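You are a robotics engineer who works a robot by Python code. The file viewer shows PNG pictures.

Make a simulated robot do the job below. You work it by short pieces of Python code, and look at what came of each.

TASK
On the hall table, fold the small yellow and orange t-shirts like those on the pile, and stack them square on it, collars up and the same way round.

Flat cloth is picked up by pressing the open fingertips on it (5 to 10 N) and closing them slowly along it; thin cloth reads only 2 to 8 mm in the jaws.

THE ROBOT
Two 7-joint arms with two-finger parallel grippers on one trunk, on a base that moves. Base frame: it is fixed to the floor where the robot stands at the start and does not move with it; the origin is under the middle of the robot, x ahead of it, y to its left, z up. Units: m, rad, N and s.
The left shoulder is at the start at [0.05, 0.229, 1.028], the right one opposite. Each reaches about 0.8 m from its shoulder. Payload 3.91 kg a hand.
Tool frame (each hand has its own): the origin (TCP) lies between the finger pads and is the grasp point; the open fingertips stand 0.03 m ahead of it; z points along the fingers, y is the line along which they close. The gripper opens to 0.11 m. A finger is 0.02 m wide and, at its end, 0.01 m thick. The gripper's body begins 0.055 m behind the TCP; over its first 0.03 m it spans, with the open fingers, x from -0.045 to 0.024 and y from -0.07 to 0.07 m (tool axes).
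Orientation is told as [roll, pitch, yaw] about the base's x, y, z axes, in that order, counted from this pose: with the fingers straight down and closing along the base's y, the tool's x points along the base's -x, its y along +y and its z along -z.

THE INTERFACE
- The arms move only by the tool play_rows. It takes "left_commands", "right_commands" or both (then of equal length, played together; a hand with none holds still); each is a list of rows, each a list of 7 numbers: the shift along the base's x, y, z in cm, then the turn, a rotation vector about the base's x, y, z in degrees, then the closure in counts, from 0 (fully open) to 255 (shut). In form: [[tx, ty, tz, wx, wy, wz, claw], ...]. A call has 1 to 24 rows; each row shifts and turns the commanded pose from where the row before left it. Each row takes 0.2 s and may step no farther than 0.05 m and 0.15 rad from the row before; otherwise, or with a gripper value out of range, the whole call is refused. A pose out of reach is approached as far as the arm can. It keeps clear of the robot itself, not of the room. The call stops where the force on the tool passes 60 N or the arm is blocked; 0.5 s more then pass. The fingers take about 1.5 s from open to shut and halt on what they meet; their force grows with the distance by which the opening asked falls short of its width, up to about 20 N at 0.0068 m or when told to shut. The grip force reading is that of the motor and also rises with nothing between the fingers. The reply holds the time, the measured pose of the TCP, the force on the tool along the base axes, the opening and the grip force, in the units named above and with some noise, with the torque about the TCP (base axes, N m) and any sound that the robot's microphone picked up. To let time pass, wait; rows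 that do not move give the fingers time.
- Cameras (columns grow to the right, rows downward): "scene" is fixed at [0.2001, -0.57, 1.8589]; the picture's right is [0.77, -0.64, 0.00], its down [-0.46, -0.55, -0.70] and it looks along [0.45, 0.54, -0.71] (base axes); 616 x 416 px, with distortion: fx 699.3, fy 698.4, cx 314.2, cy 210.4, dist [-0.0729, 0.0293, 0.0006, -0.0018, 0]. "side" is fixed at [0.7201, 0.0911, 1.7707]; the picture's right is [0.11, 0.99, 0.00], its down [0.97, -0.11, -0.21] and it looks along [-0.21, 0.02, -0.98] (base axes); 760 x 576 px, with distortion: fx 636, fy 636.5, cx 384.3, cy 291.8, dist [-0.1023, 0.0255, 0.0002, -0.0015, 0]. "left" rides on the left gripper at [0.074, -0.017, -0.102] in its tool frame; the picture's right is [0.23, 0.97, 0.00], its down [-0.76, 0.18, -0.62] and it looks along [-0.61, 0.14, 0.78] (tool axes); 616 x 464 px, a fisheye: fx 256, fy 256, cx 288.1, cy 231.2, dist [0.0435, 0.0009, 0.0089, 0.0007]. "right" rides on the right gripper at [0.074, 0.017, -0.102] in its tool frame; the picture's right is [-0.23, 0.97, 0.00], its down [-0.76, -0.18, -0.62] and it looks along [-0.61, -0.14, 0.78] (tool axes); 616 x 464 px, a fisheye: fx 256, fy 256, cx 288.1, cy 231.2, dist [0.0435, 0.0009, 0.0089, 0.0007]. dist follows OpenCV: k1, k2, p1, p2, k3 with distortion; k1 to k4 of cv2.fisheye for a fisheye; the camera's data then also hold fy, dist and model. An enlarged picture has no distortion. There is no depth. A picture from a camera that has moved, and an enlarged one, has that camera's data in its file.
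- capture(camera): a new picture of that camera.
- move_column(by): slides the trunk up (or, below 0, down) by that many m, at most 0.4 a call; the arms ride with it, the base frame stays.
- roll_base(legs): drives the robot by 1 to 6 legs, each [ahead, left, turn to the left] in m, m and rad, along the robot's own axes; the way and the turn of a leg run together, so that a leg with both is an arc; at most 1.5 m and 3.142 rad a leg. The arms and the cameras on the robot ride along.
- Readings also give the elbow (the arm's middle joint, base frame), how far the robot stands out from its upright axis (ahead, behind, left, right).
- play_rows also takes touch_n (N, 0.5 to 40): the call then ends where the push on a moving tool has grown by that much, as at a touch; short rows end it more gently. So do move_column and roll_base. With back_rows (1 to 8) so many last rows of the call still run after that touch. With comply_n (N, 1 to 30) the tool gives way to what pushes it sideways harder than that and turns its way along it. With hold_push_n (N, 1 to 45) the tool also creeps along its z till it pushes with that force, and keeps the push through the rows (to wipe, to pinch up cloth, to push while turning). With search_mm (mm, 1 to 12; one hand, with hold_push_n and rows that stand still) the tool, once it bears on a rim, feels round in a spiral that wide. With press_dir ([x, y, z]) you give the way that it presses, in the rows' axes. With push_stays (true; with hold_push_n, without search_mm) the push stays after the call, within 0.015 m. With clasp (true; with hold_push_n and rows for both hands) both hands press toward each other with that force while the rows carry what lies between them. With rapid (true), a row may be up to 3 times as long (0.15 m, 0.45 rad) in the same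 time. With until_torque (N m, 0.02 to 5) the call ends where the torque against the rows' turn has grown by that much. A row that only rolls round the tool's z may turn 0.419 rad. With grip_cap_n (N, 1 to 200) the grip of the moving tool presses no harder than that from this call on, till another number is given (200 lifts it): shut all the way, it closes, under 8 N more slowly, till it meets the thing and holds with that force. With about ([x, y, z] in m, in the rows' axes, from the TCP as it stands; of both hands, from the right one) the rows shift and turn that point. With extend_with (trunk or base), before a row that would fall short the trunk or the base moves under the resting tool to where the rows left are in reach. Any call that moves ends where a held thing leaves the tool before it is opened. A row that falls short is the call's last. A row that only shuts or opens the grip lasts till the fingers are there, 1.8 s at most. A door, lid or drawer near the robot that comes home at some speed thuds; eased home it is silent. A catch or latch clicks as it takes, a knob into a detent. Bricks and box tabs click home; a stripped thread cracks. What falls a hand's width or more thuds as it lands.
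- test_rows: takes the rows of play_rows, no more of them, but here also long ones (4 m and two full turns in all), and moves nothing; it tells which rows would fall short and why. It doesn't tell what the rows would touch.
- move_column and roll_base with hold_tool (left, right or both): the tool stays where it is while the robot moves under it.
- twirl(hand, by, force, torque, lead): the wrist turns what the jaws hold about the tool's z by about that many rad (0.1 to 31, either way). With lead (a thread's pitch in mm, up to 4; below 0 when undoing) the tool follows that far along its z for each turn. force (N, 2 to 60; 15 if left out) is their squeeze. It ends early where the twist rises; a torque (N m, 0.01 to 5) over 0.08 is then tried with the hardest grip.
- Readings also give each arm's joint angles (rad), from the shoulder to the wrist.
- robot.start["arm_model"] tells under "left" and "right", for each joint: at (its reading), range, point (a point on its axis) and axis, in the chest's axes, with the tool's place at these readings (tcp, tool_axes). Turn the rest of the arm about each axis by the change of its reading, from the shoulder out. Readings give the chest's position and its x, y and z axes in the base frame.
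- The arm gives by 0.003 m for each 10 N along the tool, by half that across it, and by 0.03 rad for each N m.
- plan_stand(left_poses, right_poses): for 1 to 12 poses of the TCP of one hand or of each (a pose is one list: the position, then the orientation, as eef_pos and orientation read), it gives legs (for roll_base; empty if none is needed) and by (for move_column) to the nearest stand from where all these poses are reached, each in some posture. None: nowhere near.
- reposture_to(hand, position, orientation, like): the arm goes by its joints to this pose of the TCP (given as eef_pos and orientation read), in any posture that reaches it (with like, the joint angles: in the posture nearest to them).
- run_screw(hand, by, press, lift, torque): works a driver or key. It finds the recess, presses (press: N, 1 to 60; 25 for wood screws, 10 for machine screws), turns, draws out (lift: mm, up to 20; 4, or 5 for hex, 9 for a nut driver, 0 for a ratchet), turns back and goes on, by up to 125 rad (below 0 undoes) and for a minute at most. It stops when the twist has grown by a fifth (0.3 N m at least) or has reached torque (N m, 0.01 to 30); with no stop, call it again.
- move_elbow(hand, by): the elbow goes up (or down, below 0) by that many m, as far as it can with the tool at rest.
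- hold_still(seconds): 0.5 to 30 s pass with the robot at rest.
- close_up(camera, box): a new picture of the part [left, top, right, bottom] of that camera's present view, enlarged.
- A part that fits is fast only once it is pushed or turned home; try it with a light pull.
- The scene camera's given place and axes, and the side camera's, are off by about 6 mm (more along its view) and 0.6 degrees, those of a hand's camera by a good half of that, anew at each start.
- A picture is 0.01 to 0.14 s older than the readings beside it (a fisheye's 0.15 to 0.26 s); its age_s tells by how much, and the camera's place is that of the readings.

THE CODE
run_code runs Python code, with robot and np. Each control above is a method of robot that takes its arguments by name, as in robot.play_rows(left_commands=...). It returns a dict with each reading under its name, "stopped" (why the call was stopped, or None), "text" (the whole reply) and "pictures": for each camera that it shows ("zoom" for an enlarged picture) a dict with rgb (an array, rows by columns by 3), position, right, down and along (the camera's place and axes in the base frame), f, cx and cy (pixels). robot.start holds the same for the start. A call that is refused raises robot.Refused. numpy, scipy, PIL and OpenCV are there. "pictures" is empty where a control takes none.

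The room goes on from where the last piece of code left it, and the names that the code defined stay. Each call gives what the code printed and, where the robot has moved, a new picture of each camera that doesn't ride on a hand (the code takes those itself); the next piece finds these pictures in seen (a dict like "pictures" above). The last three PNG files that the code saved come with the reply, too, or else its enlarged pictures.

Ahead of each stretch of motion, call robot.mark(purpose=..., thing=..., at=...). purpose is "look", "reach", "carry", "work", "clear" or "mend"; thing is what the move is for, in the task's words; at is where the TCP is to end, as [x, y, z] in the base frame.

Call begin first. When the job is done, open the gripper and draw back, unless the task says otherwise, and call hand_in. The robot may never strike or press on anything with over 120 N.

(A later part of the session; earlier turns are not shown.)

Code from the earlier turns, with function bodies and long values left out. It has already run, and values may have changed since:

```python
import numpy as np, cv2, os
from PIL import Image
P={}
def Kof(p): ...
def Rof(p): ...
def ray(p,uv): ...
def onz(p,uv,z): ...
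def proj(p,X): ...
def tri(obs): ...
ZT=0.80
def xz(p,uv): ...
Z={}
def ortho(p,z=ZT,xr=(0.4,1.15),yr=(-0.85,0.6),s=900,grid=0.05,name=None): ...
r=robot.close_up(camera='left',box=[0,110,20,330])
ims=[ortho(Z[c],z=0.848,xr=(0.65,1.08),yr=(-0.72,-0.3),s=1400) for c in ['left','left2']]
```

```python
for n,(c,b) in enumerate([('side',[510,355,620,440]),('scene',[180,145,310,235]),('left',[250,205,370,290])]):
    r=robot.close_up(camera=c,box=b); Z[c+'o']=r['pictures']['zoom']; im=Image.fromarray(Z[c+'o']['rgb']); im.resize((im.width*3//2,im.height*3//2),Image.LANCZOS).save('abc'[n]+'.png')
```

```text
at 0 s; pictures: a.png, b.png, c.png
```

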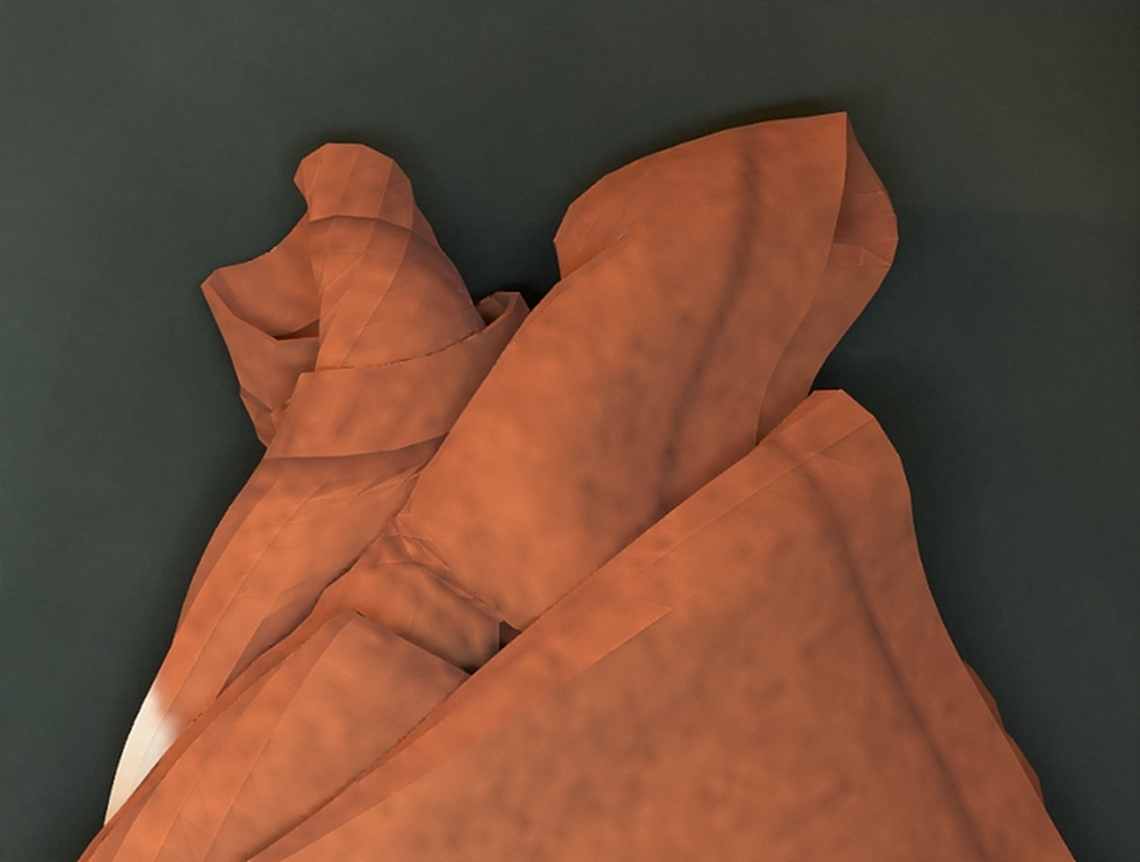

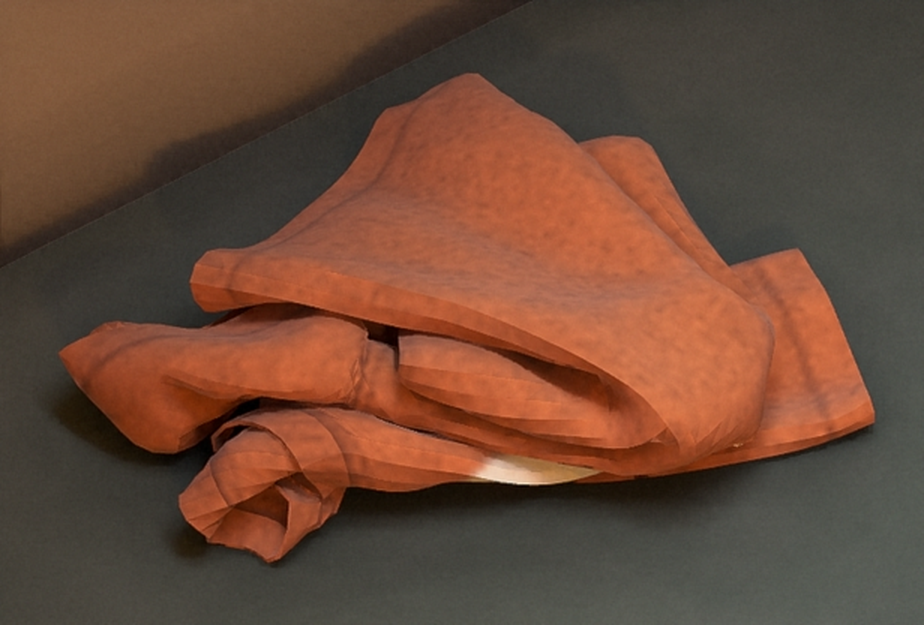

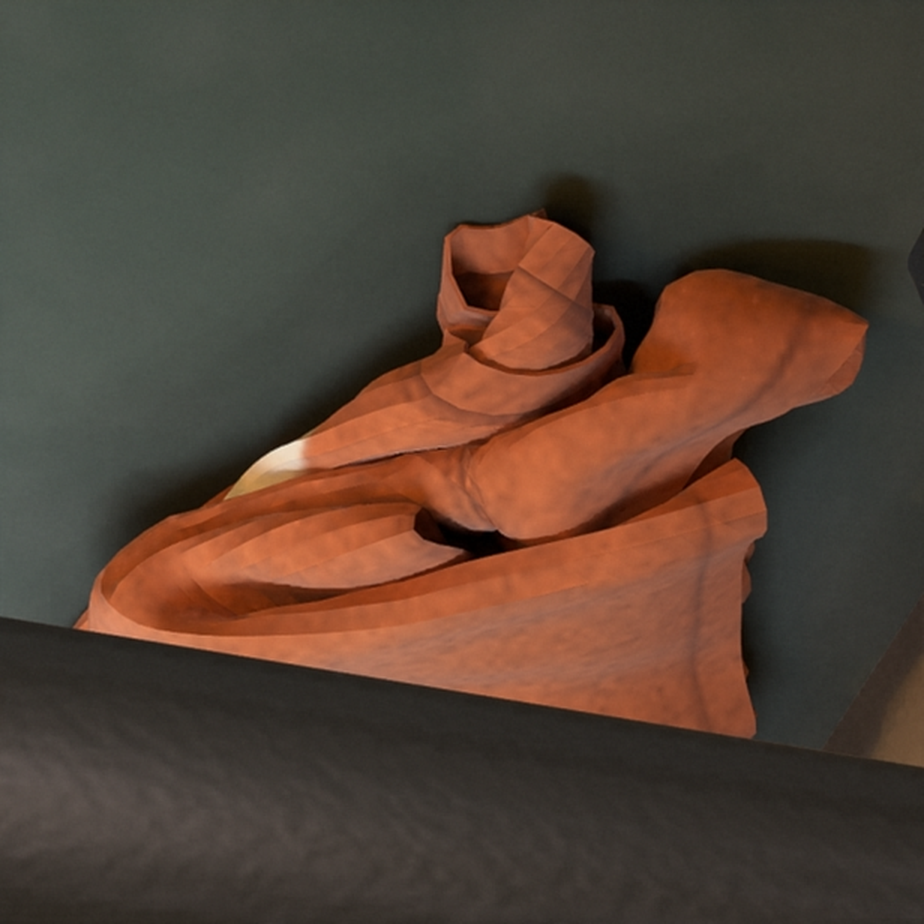

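```python
for n,(c,b) in enumerate([('scene',[400,345,500,415]),('left',[195,155,235,200]),('scene',[130,290,290,416])]):
    r=robot.close_up(camera=c,box=b); Z[c+'y%d'%n]=r['pictures']['zoom']; im=Image.fromarray(r['pictures']['zoom']['rgb']); im.save('abc'[n]+'.png')
for z in (0.1,0.2,0.3,0.4,0.5,0.6):
    print(z,onz(P['right'],[(300,149),(300,169),(221,168),(208,189)],z)[:,:2].round(3).tolist())
print('wall base',onz(P['right'],[(421,125),(418,20)],0).round(3))
print('right furniture base',onz(P['right'],[(135,240),(45,75),(30,70),(150,0)],0).round(3))
```

```text
0.1 [[0.668, -0.167], [0.769, -0.188], [0.673, -0.563], [0.767, -0.674]]
0.2 [[0.632, -0.163], [0.724, -0.182], [0.635, -0.524], [0.722, -0.625]]
0.3 [[0.595, -0.159], [0.678, -0.176], [0.598, -0.486], [0.676, -0.577]]
0.4 [[0.558, -0.155], [0.633, -0.171], [0.561, -0.447], [0.631, -0.529]]
0.5 [[0.521, -0.152], [0.587, -0.165], [0.524, -0.409], [0.585, -0.48]]
0.6 [[0.485, -0.148], [0.541, -0.159], [0.487, -0.37], [0.54, -0.432]]
wall base [[0.679 0.474 0.   ]
 [0.161 0.487 0.   ]]
right furniture base [[ 1.048 -1.435  0.   ]
 [-0.171 -1.422  0.   ]
 [-0.254 -1.519  0.   ]
 [-0.204 -0.654  0.   ]]
at 0 s; pictures: a.png, b.png, c.png
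```

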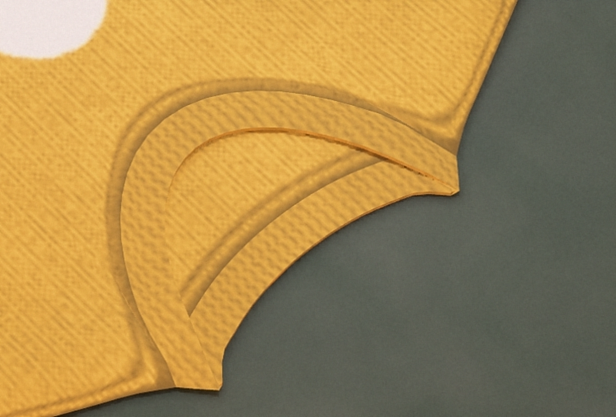

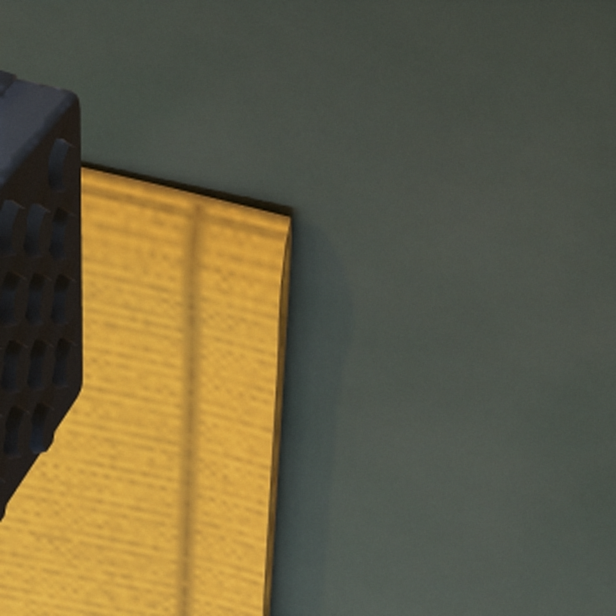

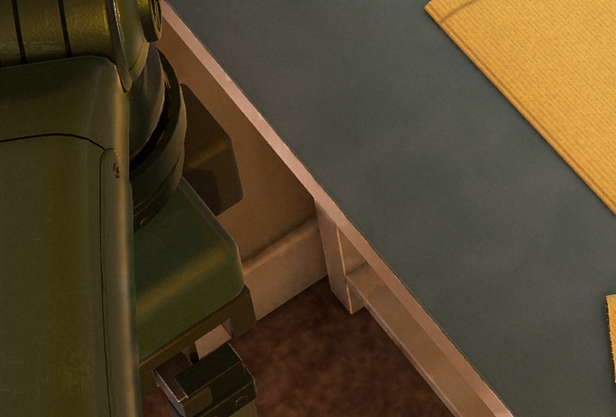

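```python
r=robot.close_up(camera='left',box=[100,0,400,30]); Z['lb']=r['pictures']['zoom']; a=Z['lb']['rgb']
r=robot.close_up(camera='right',box=[200,0,450,20]); Z['rb']=r['pictures']['zoom']; b=Z['rb']['rgb']
Image.fromarray(np.hstack([a,b])).save('a.png')
r=robot.close_up(camera='side',box=[160,0,440,220]); Z['sb']=r['pictures']['zoom']; Image.fromarray(Z['sb']['rgb']).save('b.png')
for x in (0.86,0.88,0.90,0.92,0.94):
    print(x,robot.plan_stand(left_poses=[[x,0.128,0.83,0,0,1.57]],right_poses=[[x,-0.215,0.83,0,0,-1.57]])['text'].replace('\n',' '))
print(robot.plan_stand(right_poses=[[0.93,-0.48,0.87,0,0,-1.57]])['text'])
print(robot.plan_stand(left_poses=[[0.93,-0.42,0.87,0,0,1.57]])['text'])
print(robot.start['text'])
```

```text
0.86 legs: [[0.3, -0.075, 0.0]] by: 0.0
0.88 legs: [[0.3, -0.075, 0.0]] by: 0.0
0.9 legs: [[0.3, -0.075, 0.0]] by: 0.0
0.92 legs: [[0.3, -0.075, 0.0]] by: 0.0
0.94 legs: None by: None
legs: [[0.3, -0.225, 0.0], [0.0, 0.0, 0.524]]
by: 0.0
legs: [[0.3, -0.45, 0.0], [0.0, 0.0, -0.524]]
by: 0.0
t: 0.0
left_eef_pos: [0.5042, 0.2331, 1.073]
left_orientation: [-0.003, -0.005, 0.005]
left_ft_force: [0.0, 0.0, 0.0]
left_torque: [0.0, 0.0, 0.0]
left_finger_gap: 0.11
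left_gripper_force: 0.1
left_joint angles: [2.349, 0.579, -2.091, 1.297, -0.956, 1.705, -2.546]
left_elbow: [0.248, 0.3839, 1.2089]
right_eef_pos: [0.3238, -0.1401, 1.1383]
right_orientation: [-0.002, 0.002, 0.005]
right_ft_force: [0.0, 0.0, 0.0]
right_torque: [0.0, 0.0, 0.0]
right_finger_gap: 0.11
right_gripper_force: 0.0
right_joint angles: [2.693, 0.607, -1.948, 1.773, -0.642, 1.738, -2.08]
right_elbow: [0.1719, -0.3909, 1.2639]
trunk travel left (down, up): [-0.248, 0.255]
robot x, y, heading: [-0.0003, 0.0001, 0.002]
stands out: [0.55, 0.3, 0.46, 0.46]
chest position: [-0.0, 0.0, 1.0279]
chest axes: [[1.0, 0.0, 0.0], [0.0, 1.0, 0.0], [0.0, 0.0, 1.0]]
at 0 s; pictures: scene, side, a.png, b.png
```

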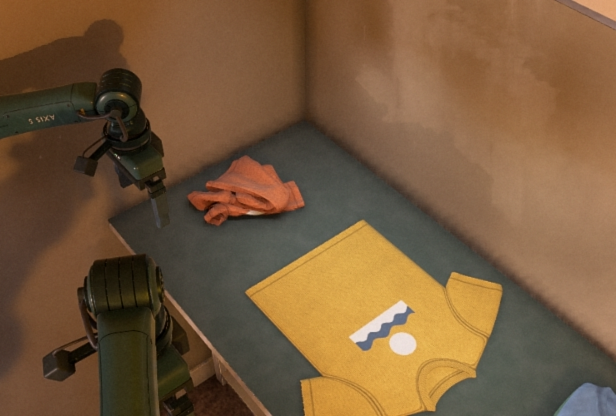

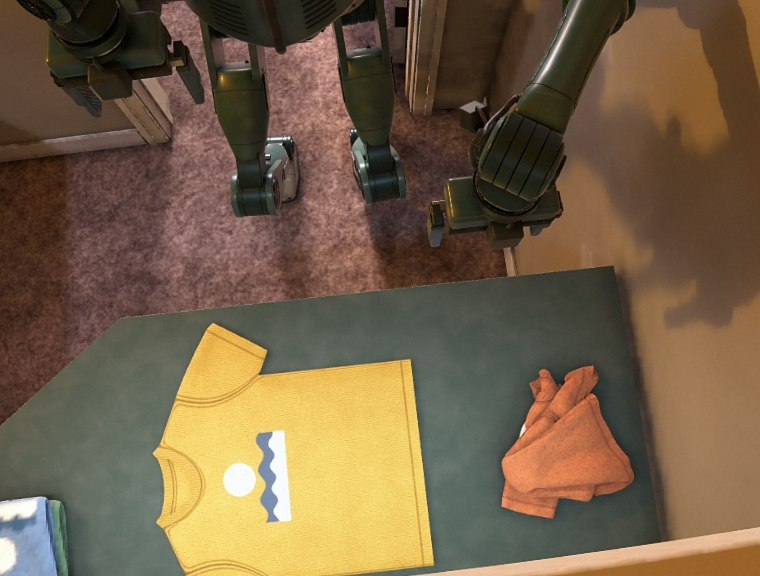

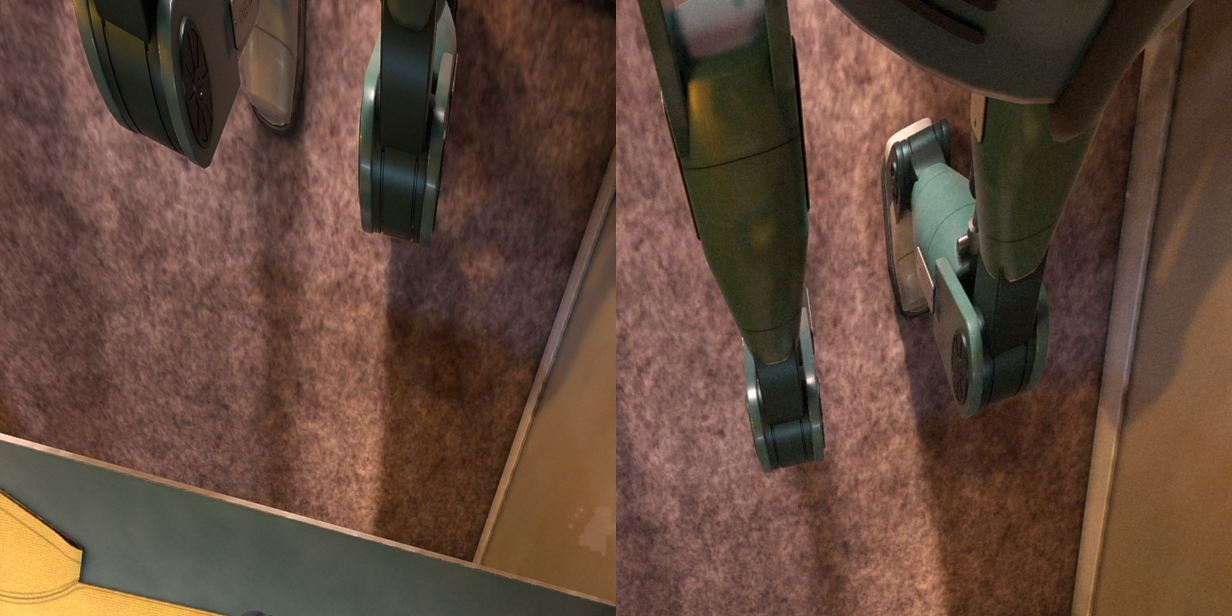

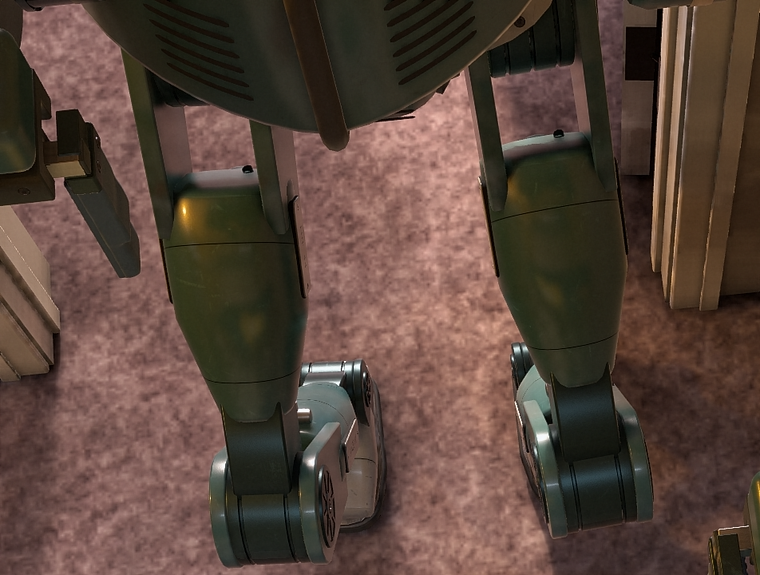

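```python
print(tri([(Z['sb'],(338,150)),(Z['rb'],(1060-616,141))]))
from scipy.spatial.transform import Rotation as Rot, Slerp
R0=np.diag([-1.,1,-1])
def Rrpy(o): return Rot.from_euler('xyz',o)
def ori(yaw=0,pitch=0,roll=0):
    """yaw about z first, then lean: pitch>0 = fingers point to +x, roll>0 = fingers point to +y (degrees)"""
    return Rot.from_euler('x',roll,degrees=True)*Rot.from_euler('y',-pitch,degrees=True)*Rot.from_euler('z',yaw,degrees=True)
def axes(R): return R.as_matrix()@R0
ST={'last':robot.start}
CMD={h:[np.array(robot.start[h+'_eef_pos']),Rrpy(robot.start[h+'_orientation']),0.0] for h in('left','right')}
def sync(r,hands=('left','right')):
    ST['last']=r
    for h in hands:
        if h+'_eef_pos' in r: CMD[h][0]=np.array(r[h+'_eef_pos']);CMD[h][1]=Rrpy(r[h+'_orientation'])
def claw(gap): return float(np.clip(255*(1-gap/0.11),0,255))
def show(r,hands=('left','right')):
    print('t',r.get('t'),'stopped',r.get('stopped'),'base',r.get('robot x, y, heading'),'chest z',r.get('chest position',[0,0,0])[2])
    for h in hands:
        if h+'_eef_pos' in r: print(' ',h,r[h+'_eef_pos'],np.degrees(r[h+'_orientation']).round(1).tolist(),'F',r[h+'_ft_force'],'gap',r[h+'_finger_gap'],'g',r[h+'_gripper_force'],'elb',r[h+'_elbow'],'q',np.round(r[h+'_joint angles'],2).tolist())
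    std=('t:','left_','right_','trunk travel','robot x','stands out','chest')
    ex=[l for l in r['text'].split('\n') if not l.startswith(std)]
    if ex: print('  ',ex)
def plan(wl=None,wr=None,v=0.03,w=0.13,nmin=1):
    """way points (pos,Rot or None,claw or None) per hand, same count; returns rows"""
    W={'left':wl,'right':wr};hs=[h for h in W if W[h] is not None]
    cur={h:list(CMD[h]) for h in hs};rows={h:[] for h in hs}
    for i in range(len(W[hs[0]])):
        tg={};n=nmin
        for h in hs:
            p,R,c=W[h][i][:3]
            tg[h]=[cur[h][0] if p is None else np.array(p,float),cur[h][1] if R is None else R,cur[h][2] if c is None else c]
            n=max(n,int(np.ceil(np.linalg.norm(tg[h][0]-cur[h][0])/v-1e-6)),int(np.ceil((tg[h][1]*cur[h][1].inv()).magnitude()/w-1e-6)))
            if len(W[h][i])>3: n=max(n,W[h][i][3])
        for h in hs:
            d=(tg[h][0]-cur[h][0])/n*100;rv=(tg[h][1]*cur[h][1].inv()).as_rotvec(degrees=True)/n
            for k in range(n): rows[h].append([*map(float,d),*map(float,rv),float(cur[h][2]+(tg[h][2]-cur[h][2])*(k+1)/n)])
            cur[h]=tg[h]
    return rows,cur
def test(wl=None,wr=None):
    rows,cur=plan(wl,wr,v=1,w=2)
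    print(robot.test_rows(**{h+'_commands':rows[h] for h in rows})['text'])
def go(wl=None,wr=None,v=0.03,w=0.13,quiet=False,**kw):
    rows,cur=plan(wl,wr,v,w);n=len(next(iter(rows.values())))
    k=int(np.ceil(n/24));m=int(np.ceil(n/k))
    for a in range(0,n,m):
        r=robot.play_rows(**{h+'_commands':rows[h][a:a+m] for h in rows},**kw)
        ST['last']=r
        if r['stopped']:
            sync(r,list(rows))
            for h in rows: CMD[h][2]=rows[h][min(a+m,n)-1][6]
            show(r,list(rows));return r
    for h in rows: CMD[h]=cur[h]
    if not quiet: show(r,list(rows))
    return r
print(axes(ori(90,30)).round(2))
test([([0.555,0.2,0.9],ori(90),claw(.05))],[([0.555,-0.145,0.9],ori(-90),claw(.05))])
test([([0.555,0.2,0.83],ori(90),claw(.05)),([0.58,0.2,1.16],ori(90,25),255),([0.29,0.2,0.84],ori(90,40),255)],[([0.555,-0.145,0.83],ori(-90),claw(.05)),([0.58,-0.145,1.16],ori(-90,25),255),([0.29,-0.145,0.84],ori(-90,40),255)])
```

```text
(array([ 0.16214281, -0.00115983,  0.9269502 ]), [0.0007, 0.0007])
[[-0.   -0.87  0.5 ]
 [-1.    0.    0.  ]
 [-0.   -0.5  -0.87]]
every row is in reach
left hand would fall short: row 3 (row 3: joint 4 at its end (1 is at the shoulder); short by 0.13 m and 0.07 rad; the last pose is in reach with the trunk moved by 0.15 m; with extend_with the robot looks for a place from which the rows are in reach)
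right hand would fall short: row 3 (row 3: joint 4 at its end (1 is at the shoulder); short by 0.114 m and 0.07 rad; the last pose is in reach with the trunk moved by 0.15 m; with extend_with the robot looks for a place from which the rows are in reach)
at 0 s; pictures: scene, side
```

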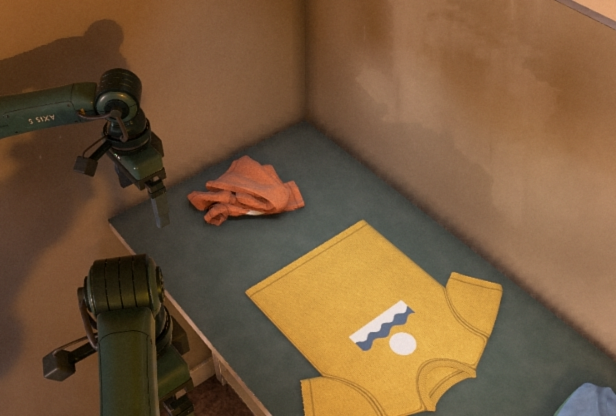

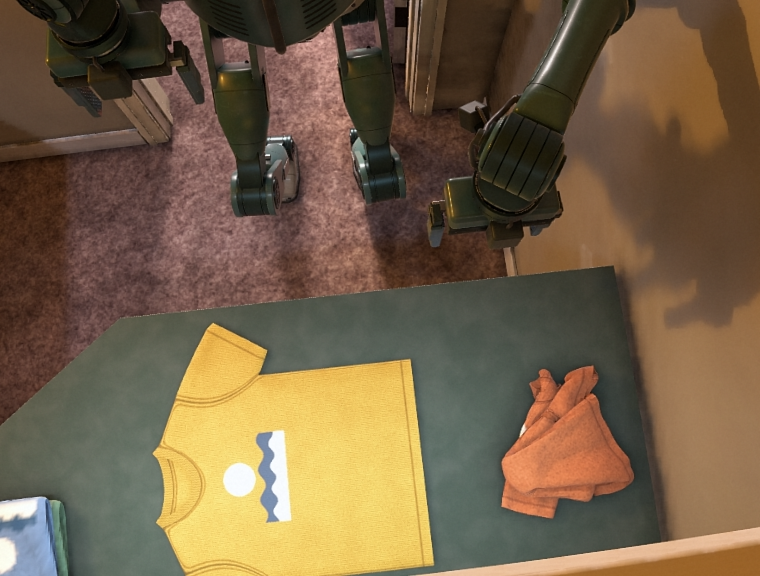

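```python
robot.mark(purpose='reach',thing='yellow t-shirt',at=[0.855,0.128,0.83])
r=robot.roll_base(legs=[[0.29,-0.07,0]]);sync(r);show(r)
r=robot.move_column(by=0.14,hold_tool='both');sync(r);show(r)
test([([0.855,0.128,0.89],ori(90),claw(.05)),([0.855,0.128,0.83],ori(90),claw(.05)),([0.88,0.128,1.16],ori(90,25),255),([0.60,0.128,0.84],ori(90,40),255)],
     [([0.855,-0.215,0.89],ori(-90),claw(.05)),([0.855,-0.215,0.83],ori(-90),claw(.05)),([0.88,-0.215,1.16],ori(-90,25),255),([0.60,-0.215,0.84],ori(-90,40),255)])
```

```text
t 2.3 stopped None base [0.2933, -0.0748, -0.002] chest z 1.028
  left [0.7953, 0.1611, 1.0727] [-0.2, -0.3, 0.2] F [0.1, 0.1, 0.3] gap 0.11 g 0.0 elb [0.5398, 0.3132, 1.2088] q [2.35, 0.58, -2.09, 1.3, -0.96, 1.7, -2.55]
  right [0.6143, -0.2116, 1.1383] [-0.1, 0.1, 0.1] F [0.1, -0.3, -0.2] gap 0.11 g 0.1 elb [0.461, -0.4619, 1.2639] q [2.69, 0.61, -1.95, 1.78, -0.64, 1.74, -2.08]
t 5.0 stopped None base [0.2938, -0.0749, -0.002] chest z 1.1676
  left [0.7955, 0.1609, 1.0716] [-0.1, -0.3, 0.3] F [0.0, 0.2, 0.1] gap 0.11 g 0.0 elb [0.5552, 0.338, 1.3041] q [2.18, 0.67, -2.18, 1.56, -1.09, 1.4, -2.44]
  right [0.6144, -0.2119, 1.1373] [-0.1, 0.1, 0.2] F [-0.1, -0.1, 0.2] gap 0.11 g 0.1 elb [0.489, -0.4811, 1.371] q [2.55, 0.68, -2.08, 2.13, -0.86, 1.38, -1.96]
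left hand would fall short: row 4 (row 4: joint 4, 5 at its end (1 is at the shoulder); short by 0.059 m and 0.035 rad; another posture of the arm reaches the last pose; with extend_with the robot looks for a place from which the rows are in reach)
at 5 s; pictures: scene, side
```

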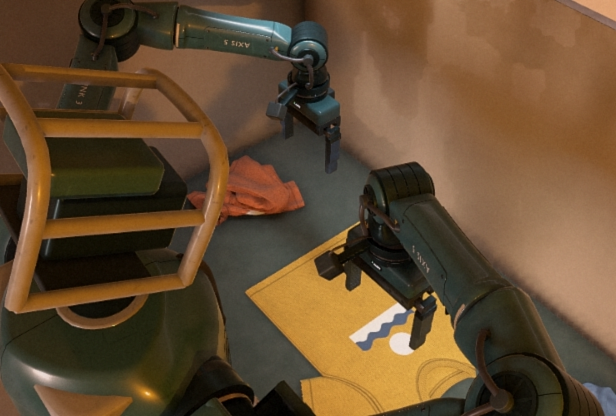

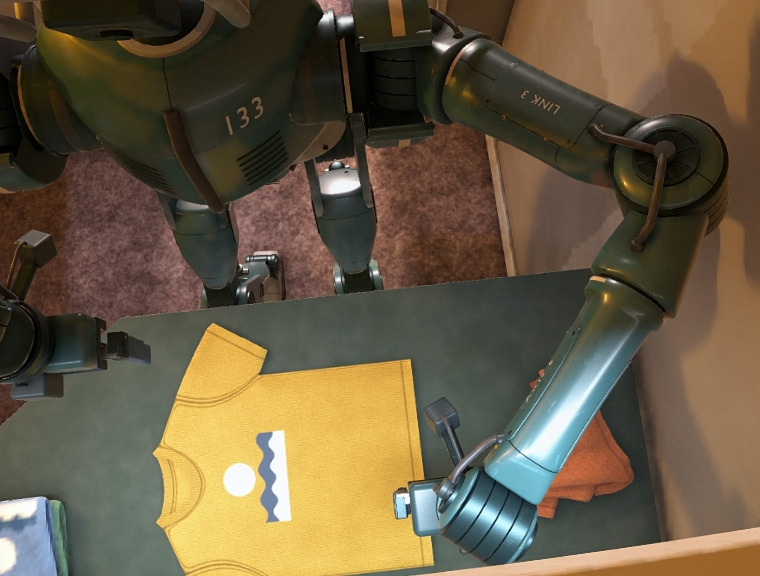

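```python
for xe,pe,ye in [(0.60,30,0.128),(0.62,35,0.128),(0.63,40,0.128),(0.60,35,0.08),(0.61,40,0.08),(0.60,20,0.128)]:
    print(xe,pe,ye,end=' ')
    test([([0.855,0.128,0.89],ori(90),claw(.05)),([0.855,0.128,0.83],ori(90),claw(.05)),([0.88,ye,1.16],ori(90,20),255),([xe,ye,0.84],ori(90,pe),255),([xe-0.04,ye,0.90],ori(90,pe),255)],
     [([0.855,-0.215,0.89],ori(-90),claw(.05)),([0.855,-0.215,0.83],ori(-90),claw(.05)),([0.88,ye-.343,1.16],ori(-90,20),255),([xe,ye-.343,0.84],ori(-90,pe),255),([xe-0.04,ye-.343,0.90],ori(-90,pe),255)])
def cap(c): return robot.capture(camera=c)['pictures'][c]
def zoom(c,b): return robot.close_up(camera=c,box=[int(v) for v in b])['pictures']['zoom']
def save(ims,name,sc=1):
    ims=[i['rgb'] if isinstance(i,dict) else i for i in ims]
    H=max(i.shape[0] for i in ims)
    im=Image.fromarray(np.hstack([np.pad(i,((0,H-i.shape[0]),(0,0),(0,0))) for i in ims]))
    if sc!=1: im=im.resize((int(im.width*sc),int(im.height*sc)),Image.LANCZOS)
    im.save(name)
L1,R1=cap('left'),cap('right');save([L1,R1],'a.png')
```

```text
0.6 30 0.128 left hand would fall short: row 5 (row 5: joint 4, 5 at its end (1 is at the shoulder); short by 0.067 m and 0.0 rad; the last pose is in reach with the trunk moved by 0.1 m; with extend_with the robot looks for a place from which the rows are in reach)
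right hand would fall short: row 5 (row 5: joint 4 at its end (1 is at the shoulder); short by 0.052 m and 0.0 rad; the last pose is in reach with the trunk moved by 0.1 m; with extend_with the robot looks for a place from which the rows are in reach)
0.62 35 0.128 left hand would fall short: row 4, 5 (row 4: joint 5 at its end (1 is at the shoulder); short by 0.012 m and 0.017 rad; the last pose is in reach with the trunk moved by 0.1 m; with extend_with the robot looks for a place from which the rows are in reach)
right hand would fall short: row 5 (row 5: joint 4 at its end (1 is at the shoulder); short by 0.041 m and 0.0 rad; the last pose is in reach with the trunk moved by 0.1 m; with extend_with the robot looks for a place from which the rows are in reach)
0.63 40 0.128 left hand would fall short: row 4, 5 (row 4: joint 5 at its end (1 is at the shoulder); short by 0.033 m and 0.035 rad; the last pose is in reach with the trunk moved by 0.1 m; with extend_with the robot looks for a place from which the rows are in reach)
right hand would fall short: row 5 (row 5: joint 4 at its end (1 is at the shoulder); short by 0.036 m and 0.0 rad; the last pose is in reach with the trunk moved by 0.05 m; with extend_with the robot looks for a place from which the rows are in reach)
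0.6 35 0.08 left hand would fall short: row 5 (row 5: joint 4, 5 at its end (1 is at the shoulder); short by 0.059 m and 0.0 rad; the last pose is in reach with the trunk moved by 0.1 m; with extend_with the robot looks for a place from which the rows are in reach)
right hand would fall short: row 4, 5 (row 4: joint 4, 5 at its end (1 is at the shoulder); short by 0.019 m and 0.017 rad; the last pose is in reach with the trunk moved by 0.1 m; with extend_with the robot looks for a place from which the rows are in reach)
0.61 40 0.08 left hand would fall short: row 5 (row 5: joint 3, 4, 5 at its end (1 is at the shoulder); short by 0.053 m and 0.0 rad; the last pose is in reach with the trunk moved by 0.1 m; with extend_with the robot looks for a place from which the rows are in reach)
right hand would fall short: row 4, 5 (row 4: joint 3, 4, 5 at its end (1 is at the shoulder); short by 0.036 m and 0.035 rad; the last pose is in reach with the trunk moved by 0.1 m; with extend_with the robot looks for a place from which the rows are in reach)
0.6 20 0.128 left hand would fall short: row 5 (row 5: joint 4 at its end (1 is at the shoulder); short by 0.053 m and 0.0 rad; the last pose is in reach with the trunk moved by 0.1 m; with extend_with the robot looks for a place from which the rows are in reach)
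right hand would fall short: row 5 (row 5: joint 4 at its end (1 is at the shoulder); short by 0.036 m and 0.0 rad; the last pose is in reach with the trunk moved by 0.1 m; with extend_with the robot looks for a place from which the rows are in reach)
at 5 s; pictures: scene, side, a.png
```

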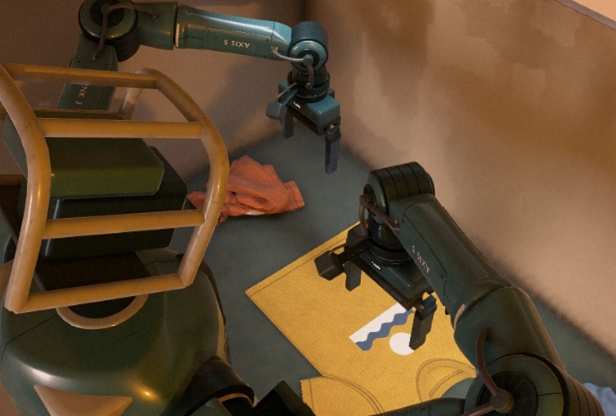

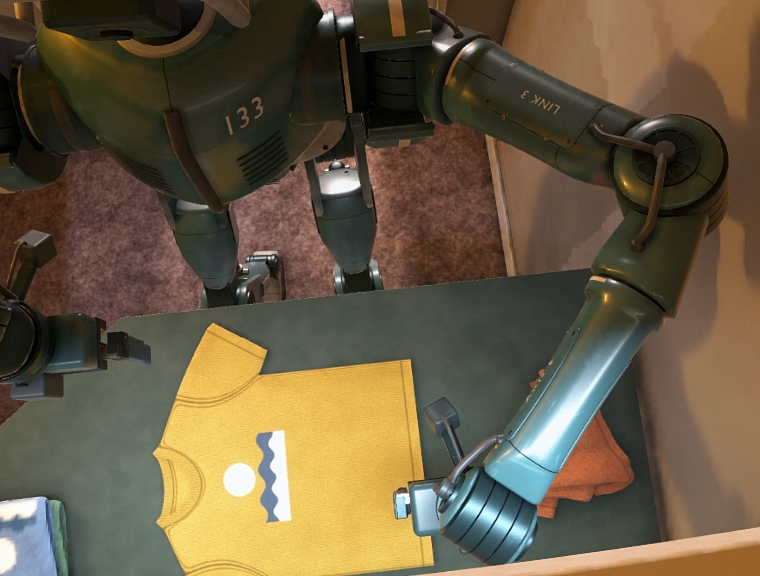

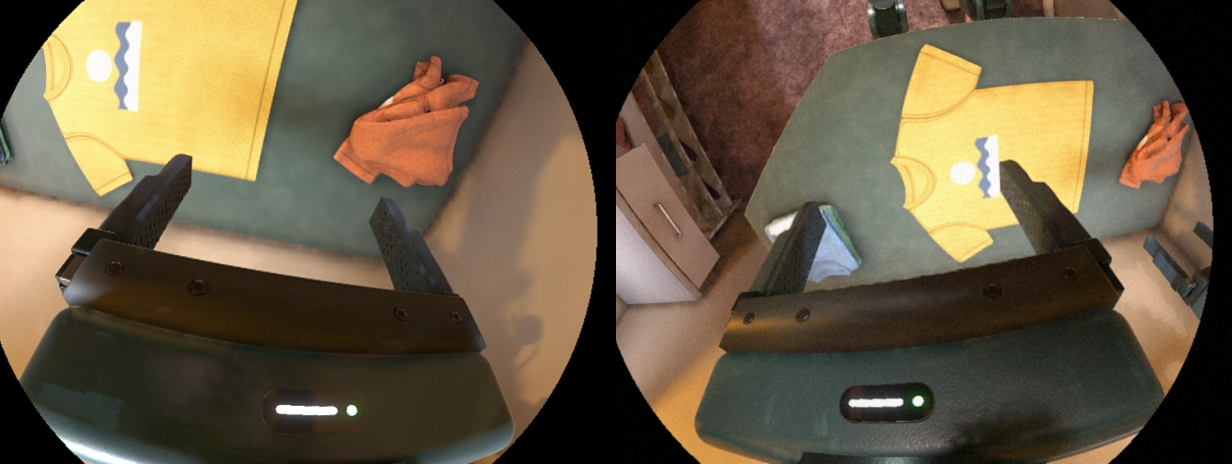

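```python
Z['pileR']=zoom('right',[130,185,260,300]);Z['orL']=zoom('left',[325,45,490,200])
robot.mark(purpose='reach',thing='yellow t-shirt',at=[0.855,0.128,0.83])
r=go([([0.855,0.128,0.88],ori(90),claw(.05))],[([0.855,-0.215,0.88],ori(-90),claw(.05))],v=0.035,w=0.14)
L2,R2=cap('left'),cap('right');save([L2,R2],'a.png')
save([ortho(L2,z=0.804,xr=(0.6,1.05),yr=(-0.15,0.2),s=1400),ortho(R2,z=0.804,xr=(0.6,1.05),yr=(-0.33,0.05),s=1400)],'b.png')
```

```text
t 8.0 stopped None base [0.2938, -0.0749, -0.002] chest z 1.168
  left [0.8555, 0.128, 0.8805] [0.2, 0.0, 89.9] F [0.1, 0.1, 0.0] gap 0.05 g 0.1 elb [0.6279, 0.275, 1.1982] q [1.72, 0.44, -2.19, 1.21, -1.22, 1.11, -0.93]
  right [0.856, -0.2158, 0.8811] [0.1, 0.0, -90.2] F [-0.1, -0.1, -0.2] gap 0.0496 g 0.0 elb [0.639, -0.3831, 1.196] q [1.7, 0.32, -2.17, 1.17, -1.21, 1.12, -0.84]
   ["left joints allow a turn about the tool's z of: [2.094, -4.014]", "right joints allow a turn about the tool's z of: [4.014, -2.094]"]
at 8 s; pictures: scene, side, a.png, b.png
```

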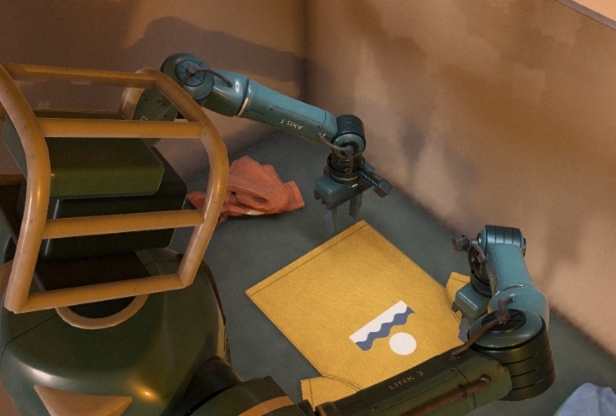

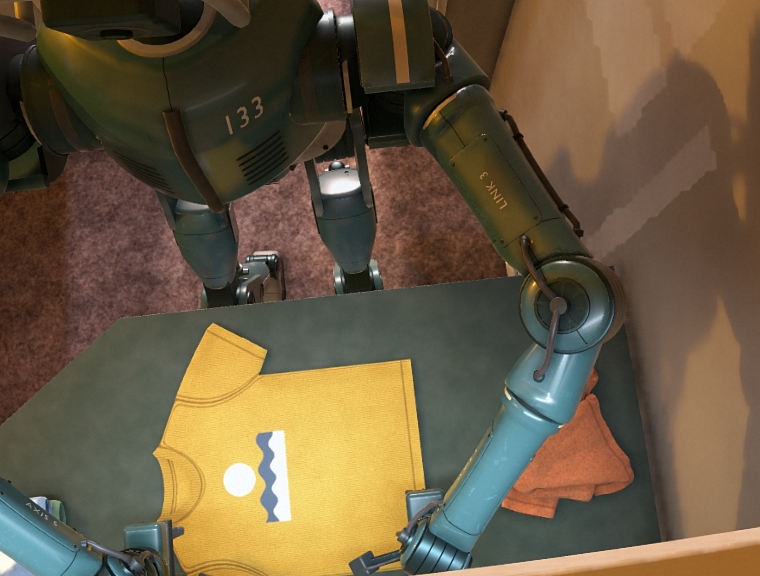

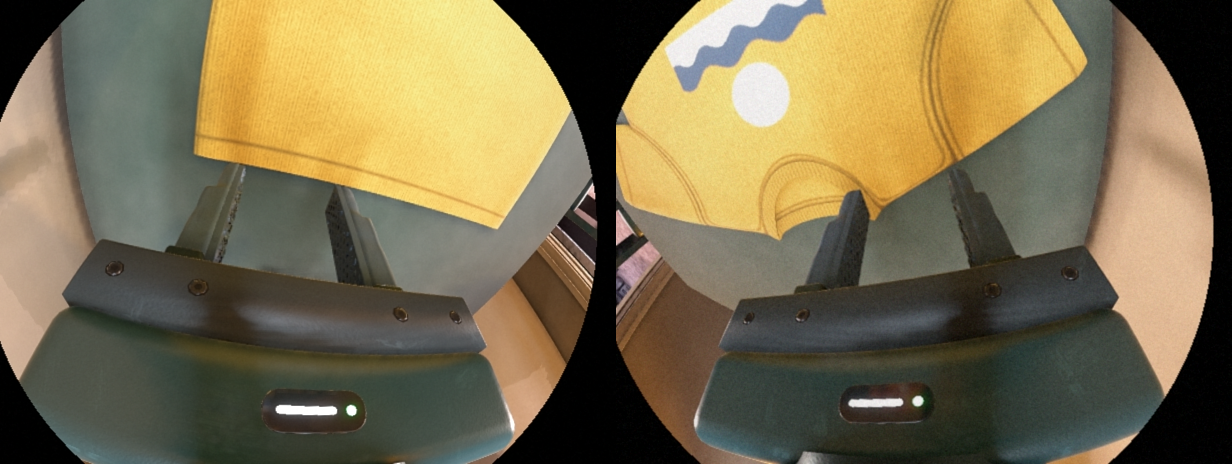

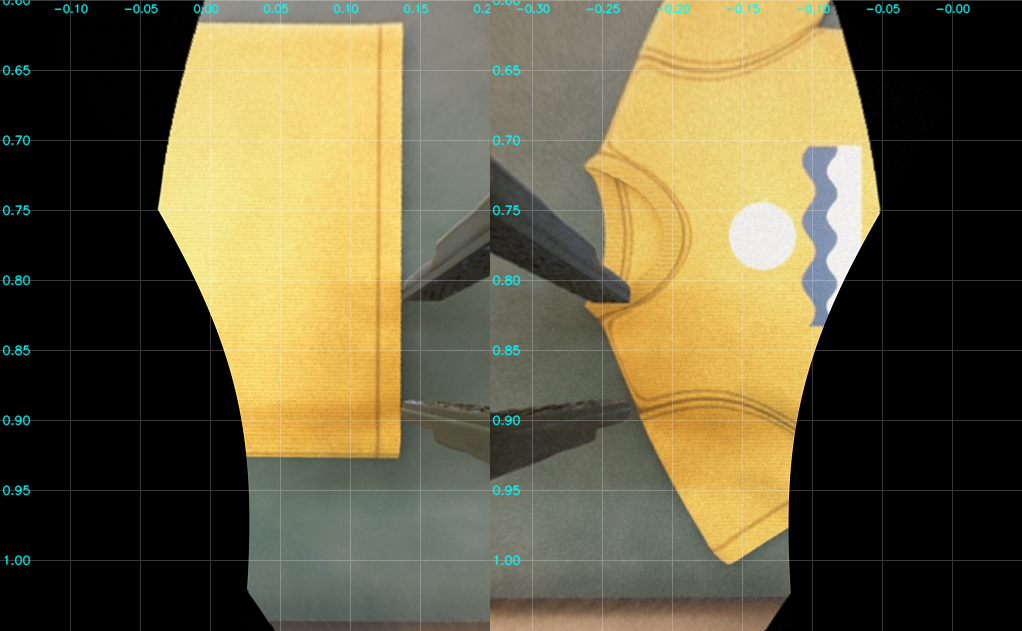

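```python
r=go([([0.854,0.122,0.846],None,None)],[([0.851,-0.216,0.846],None,None)],v=0.02)
def still(h,n,c0=None,c1=None):
    c0=CMD[h][2] if c0 is None else c0; c1=c0 if c1 is None else c1
    return [[0,0,0,0,0,0,float(c0+(c1-c0)*(k+1)/n)] for k in range(n)]
def pinch(hands,f=7,n0=7,n1=10,n2=2,**kw):
    r=robot.play_rows(**{h+'_commands':still(h,n0)+still(h,n1,None,255)+still(h,n2,255) for h in hands},hold_push_n=f,**kw)
    sync(r,hands)
    for h in hands: CMD[h][2]=255
    show(r,hands);return r
r=pinch(['left','right'])
a=zoom('left',[200,90,380,270]);b=zoom('right',[200,90,380,270]);save([a,b],'a.png')
```

```text
t 8.9 stopped None base [0.2938, -0.0749, -0.002] chest z 1.168
  left [0.8548, 0.1219, 0.8469] [0.2, 0.0, 89.8] F [0.1, 0.0, 0.4] gap 0.05 g 0.1 elb [0.6331, 0.2661, 1.178] q [1.64, 0.41, -2.2, 1.16, -1.24, 1.06, -0.93]
  right [0.8516, -0.2166, 0.8473] [0.1, 0.0, -90.0] F [-0.3, -0.1, -0.2] gap 0.0496 g 0.1 elb [0.6409, -0.3801, 1.176] q [1.64, 0.31, -2.18, 1.15, -1.24, 1.06, -0.84]
   ["left joints allow a turn about the tool's z of: [2.094, -4.014]", "right joints allow a turn about the tool's z of: [3.84, -2.094]"]
t 17.8 stopped None base [0.2938, -0.0749, -0.002] chest z 1.1679
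  left [0.8546, 0.1218, 0.8365] [-0.5, -0.1, 89.7] F [0.4, -0.1, 6.7] gap 0.0041 g 5.0 elb [0.633, 0.265, 1.1711] q [1.62, 0.4, -2.2, 1.15, -1.25, 1.04, -0.92]
  right [0.8516, -0.2156, 0.8307] [-0.1, -0.1, -90.2] F [-2.5, 0.3, 7.2] gap 0.0032 g 20.2 elb [0.642, -0.374, 1.164] q [1.6, 0.29, -2.18, 1.11, -1.25, 1.05, -0.85]
   ["left joints allow a turn about the tool's z of: [2.094, -4.014]", "right joints allow a turn about the tool's z of: [3.84, -2.094]"]
at 18 s; pictures: scene, side, a.png
```

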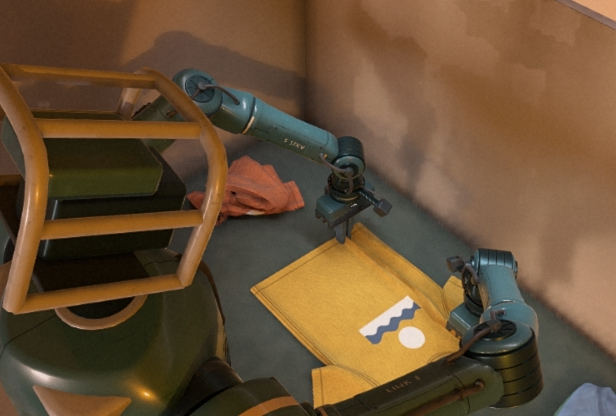

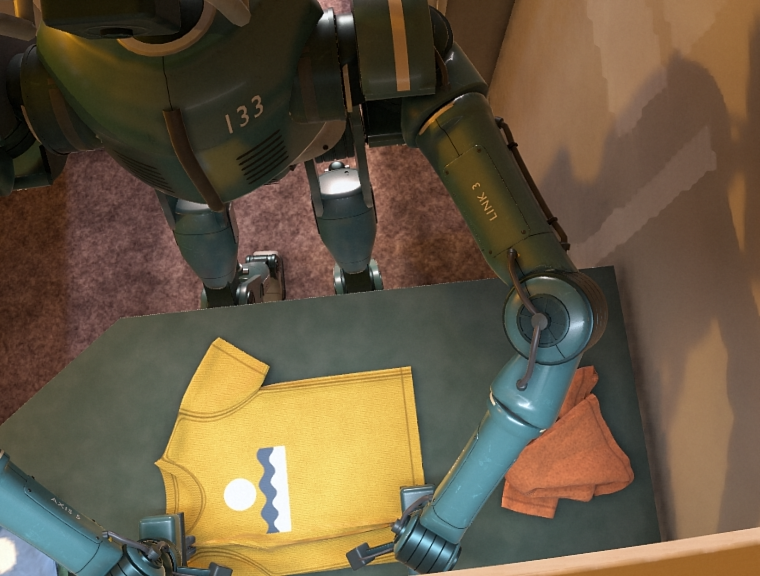

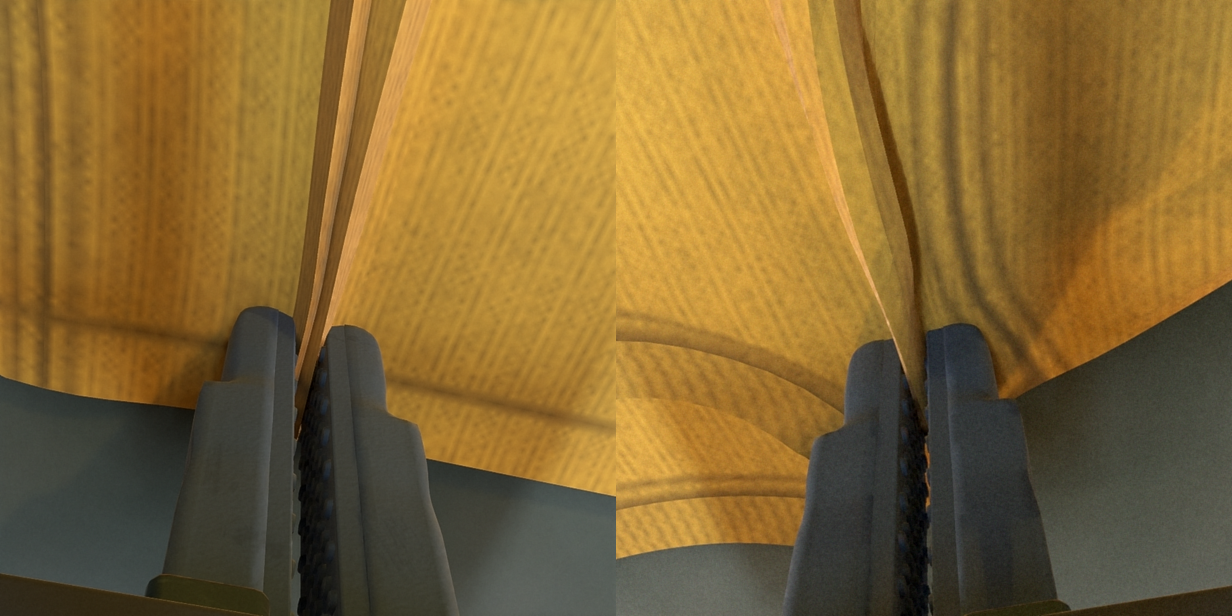

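```python
a=zoom('side',[330,345,450,435]);b=zoom('scene',[300,200,420,290]);save([a,b],'a.png')
a=zoom('left',[140,20,300,200]);b=zoom('left',[440,130,560,250]);save([a,b],'b.png')
r=robot.capture(camera='left');show(r)
```

```text
t None stopped None base None chest z 0
   ['taken']
at 18 s; pictures: a.png, b.png
```

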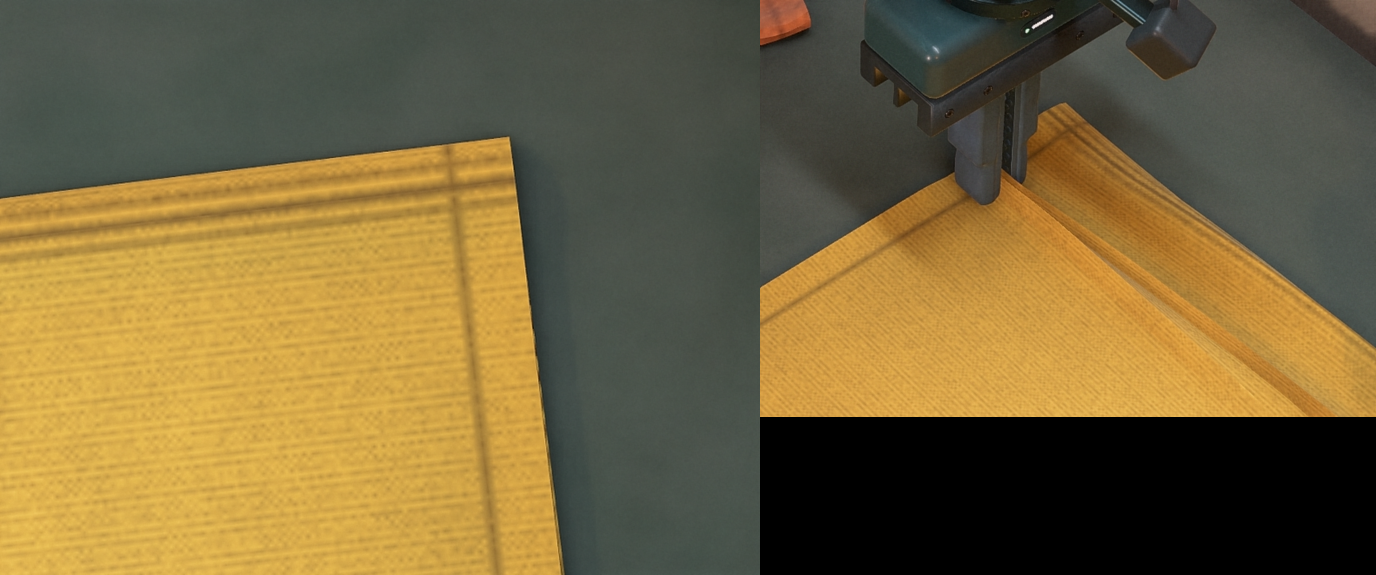

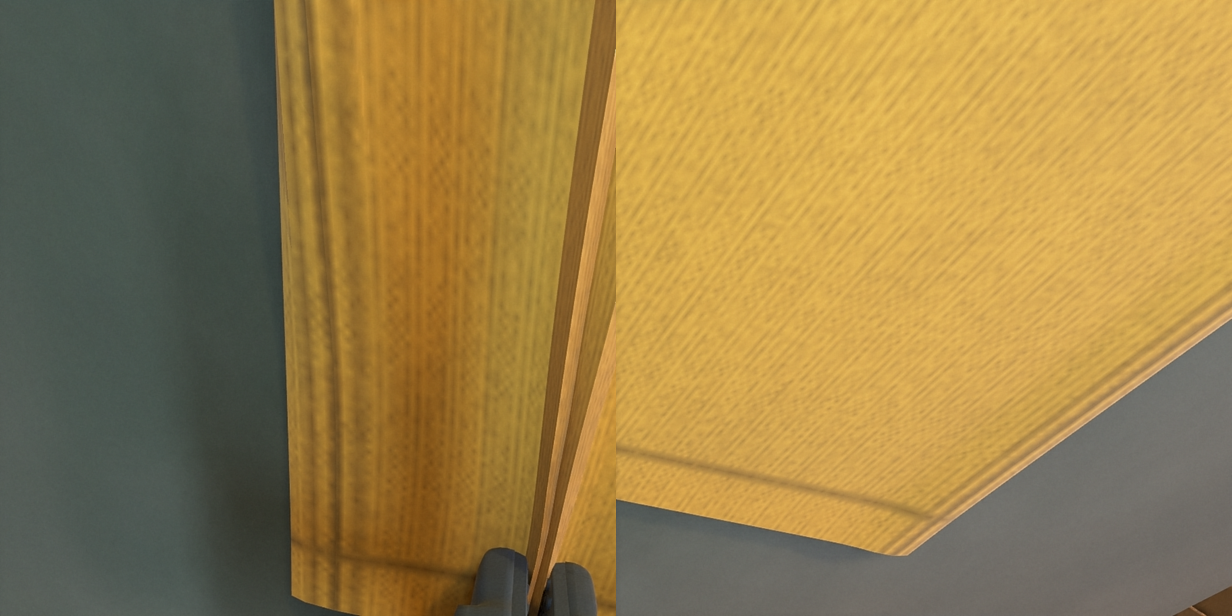

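```python
wl=[([0.855,0.12,0.88],ori(90),100),([0.915,0.11,0.87],ori(0,10),None),([0.915,0.11,0.835],ori(0,10),None),
    ([0.86,0.0,1.05],ori(20,15),None),([0.74,0.03,1.25],ori(60,30),None),([0.62,0.07,1.27],ori(90,30),None),([0.56,0.07,1.25],ori(90,30),None),([0.92,0.07,0.845],ori(90,12),None)]
wr=[([0.85,-0.21,0.88],ori(-90),100),([0.63,0.11,0.87],ori(-180,0),None),([0.63,0.11,0.835],ori(-180,0),None),
    ([0.595,-0.095,1.05],ori(-160,15),None),([0.60,-0.215,1.25],ori(-120,30),None),([0.62,-0.213,1.27],ori(-90,30),None),([0.56,-0.213,1.25],ori(-90,30),None),([0.92,-0.213,0.845],ori(-90,12),None)]
test(wl,wr)
```

```text
every row is in reach
at 18 s; pictures: scene, side
```

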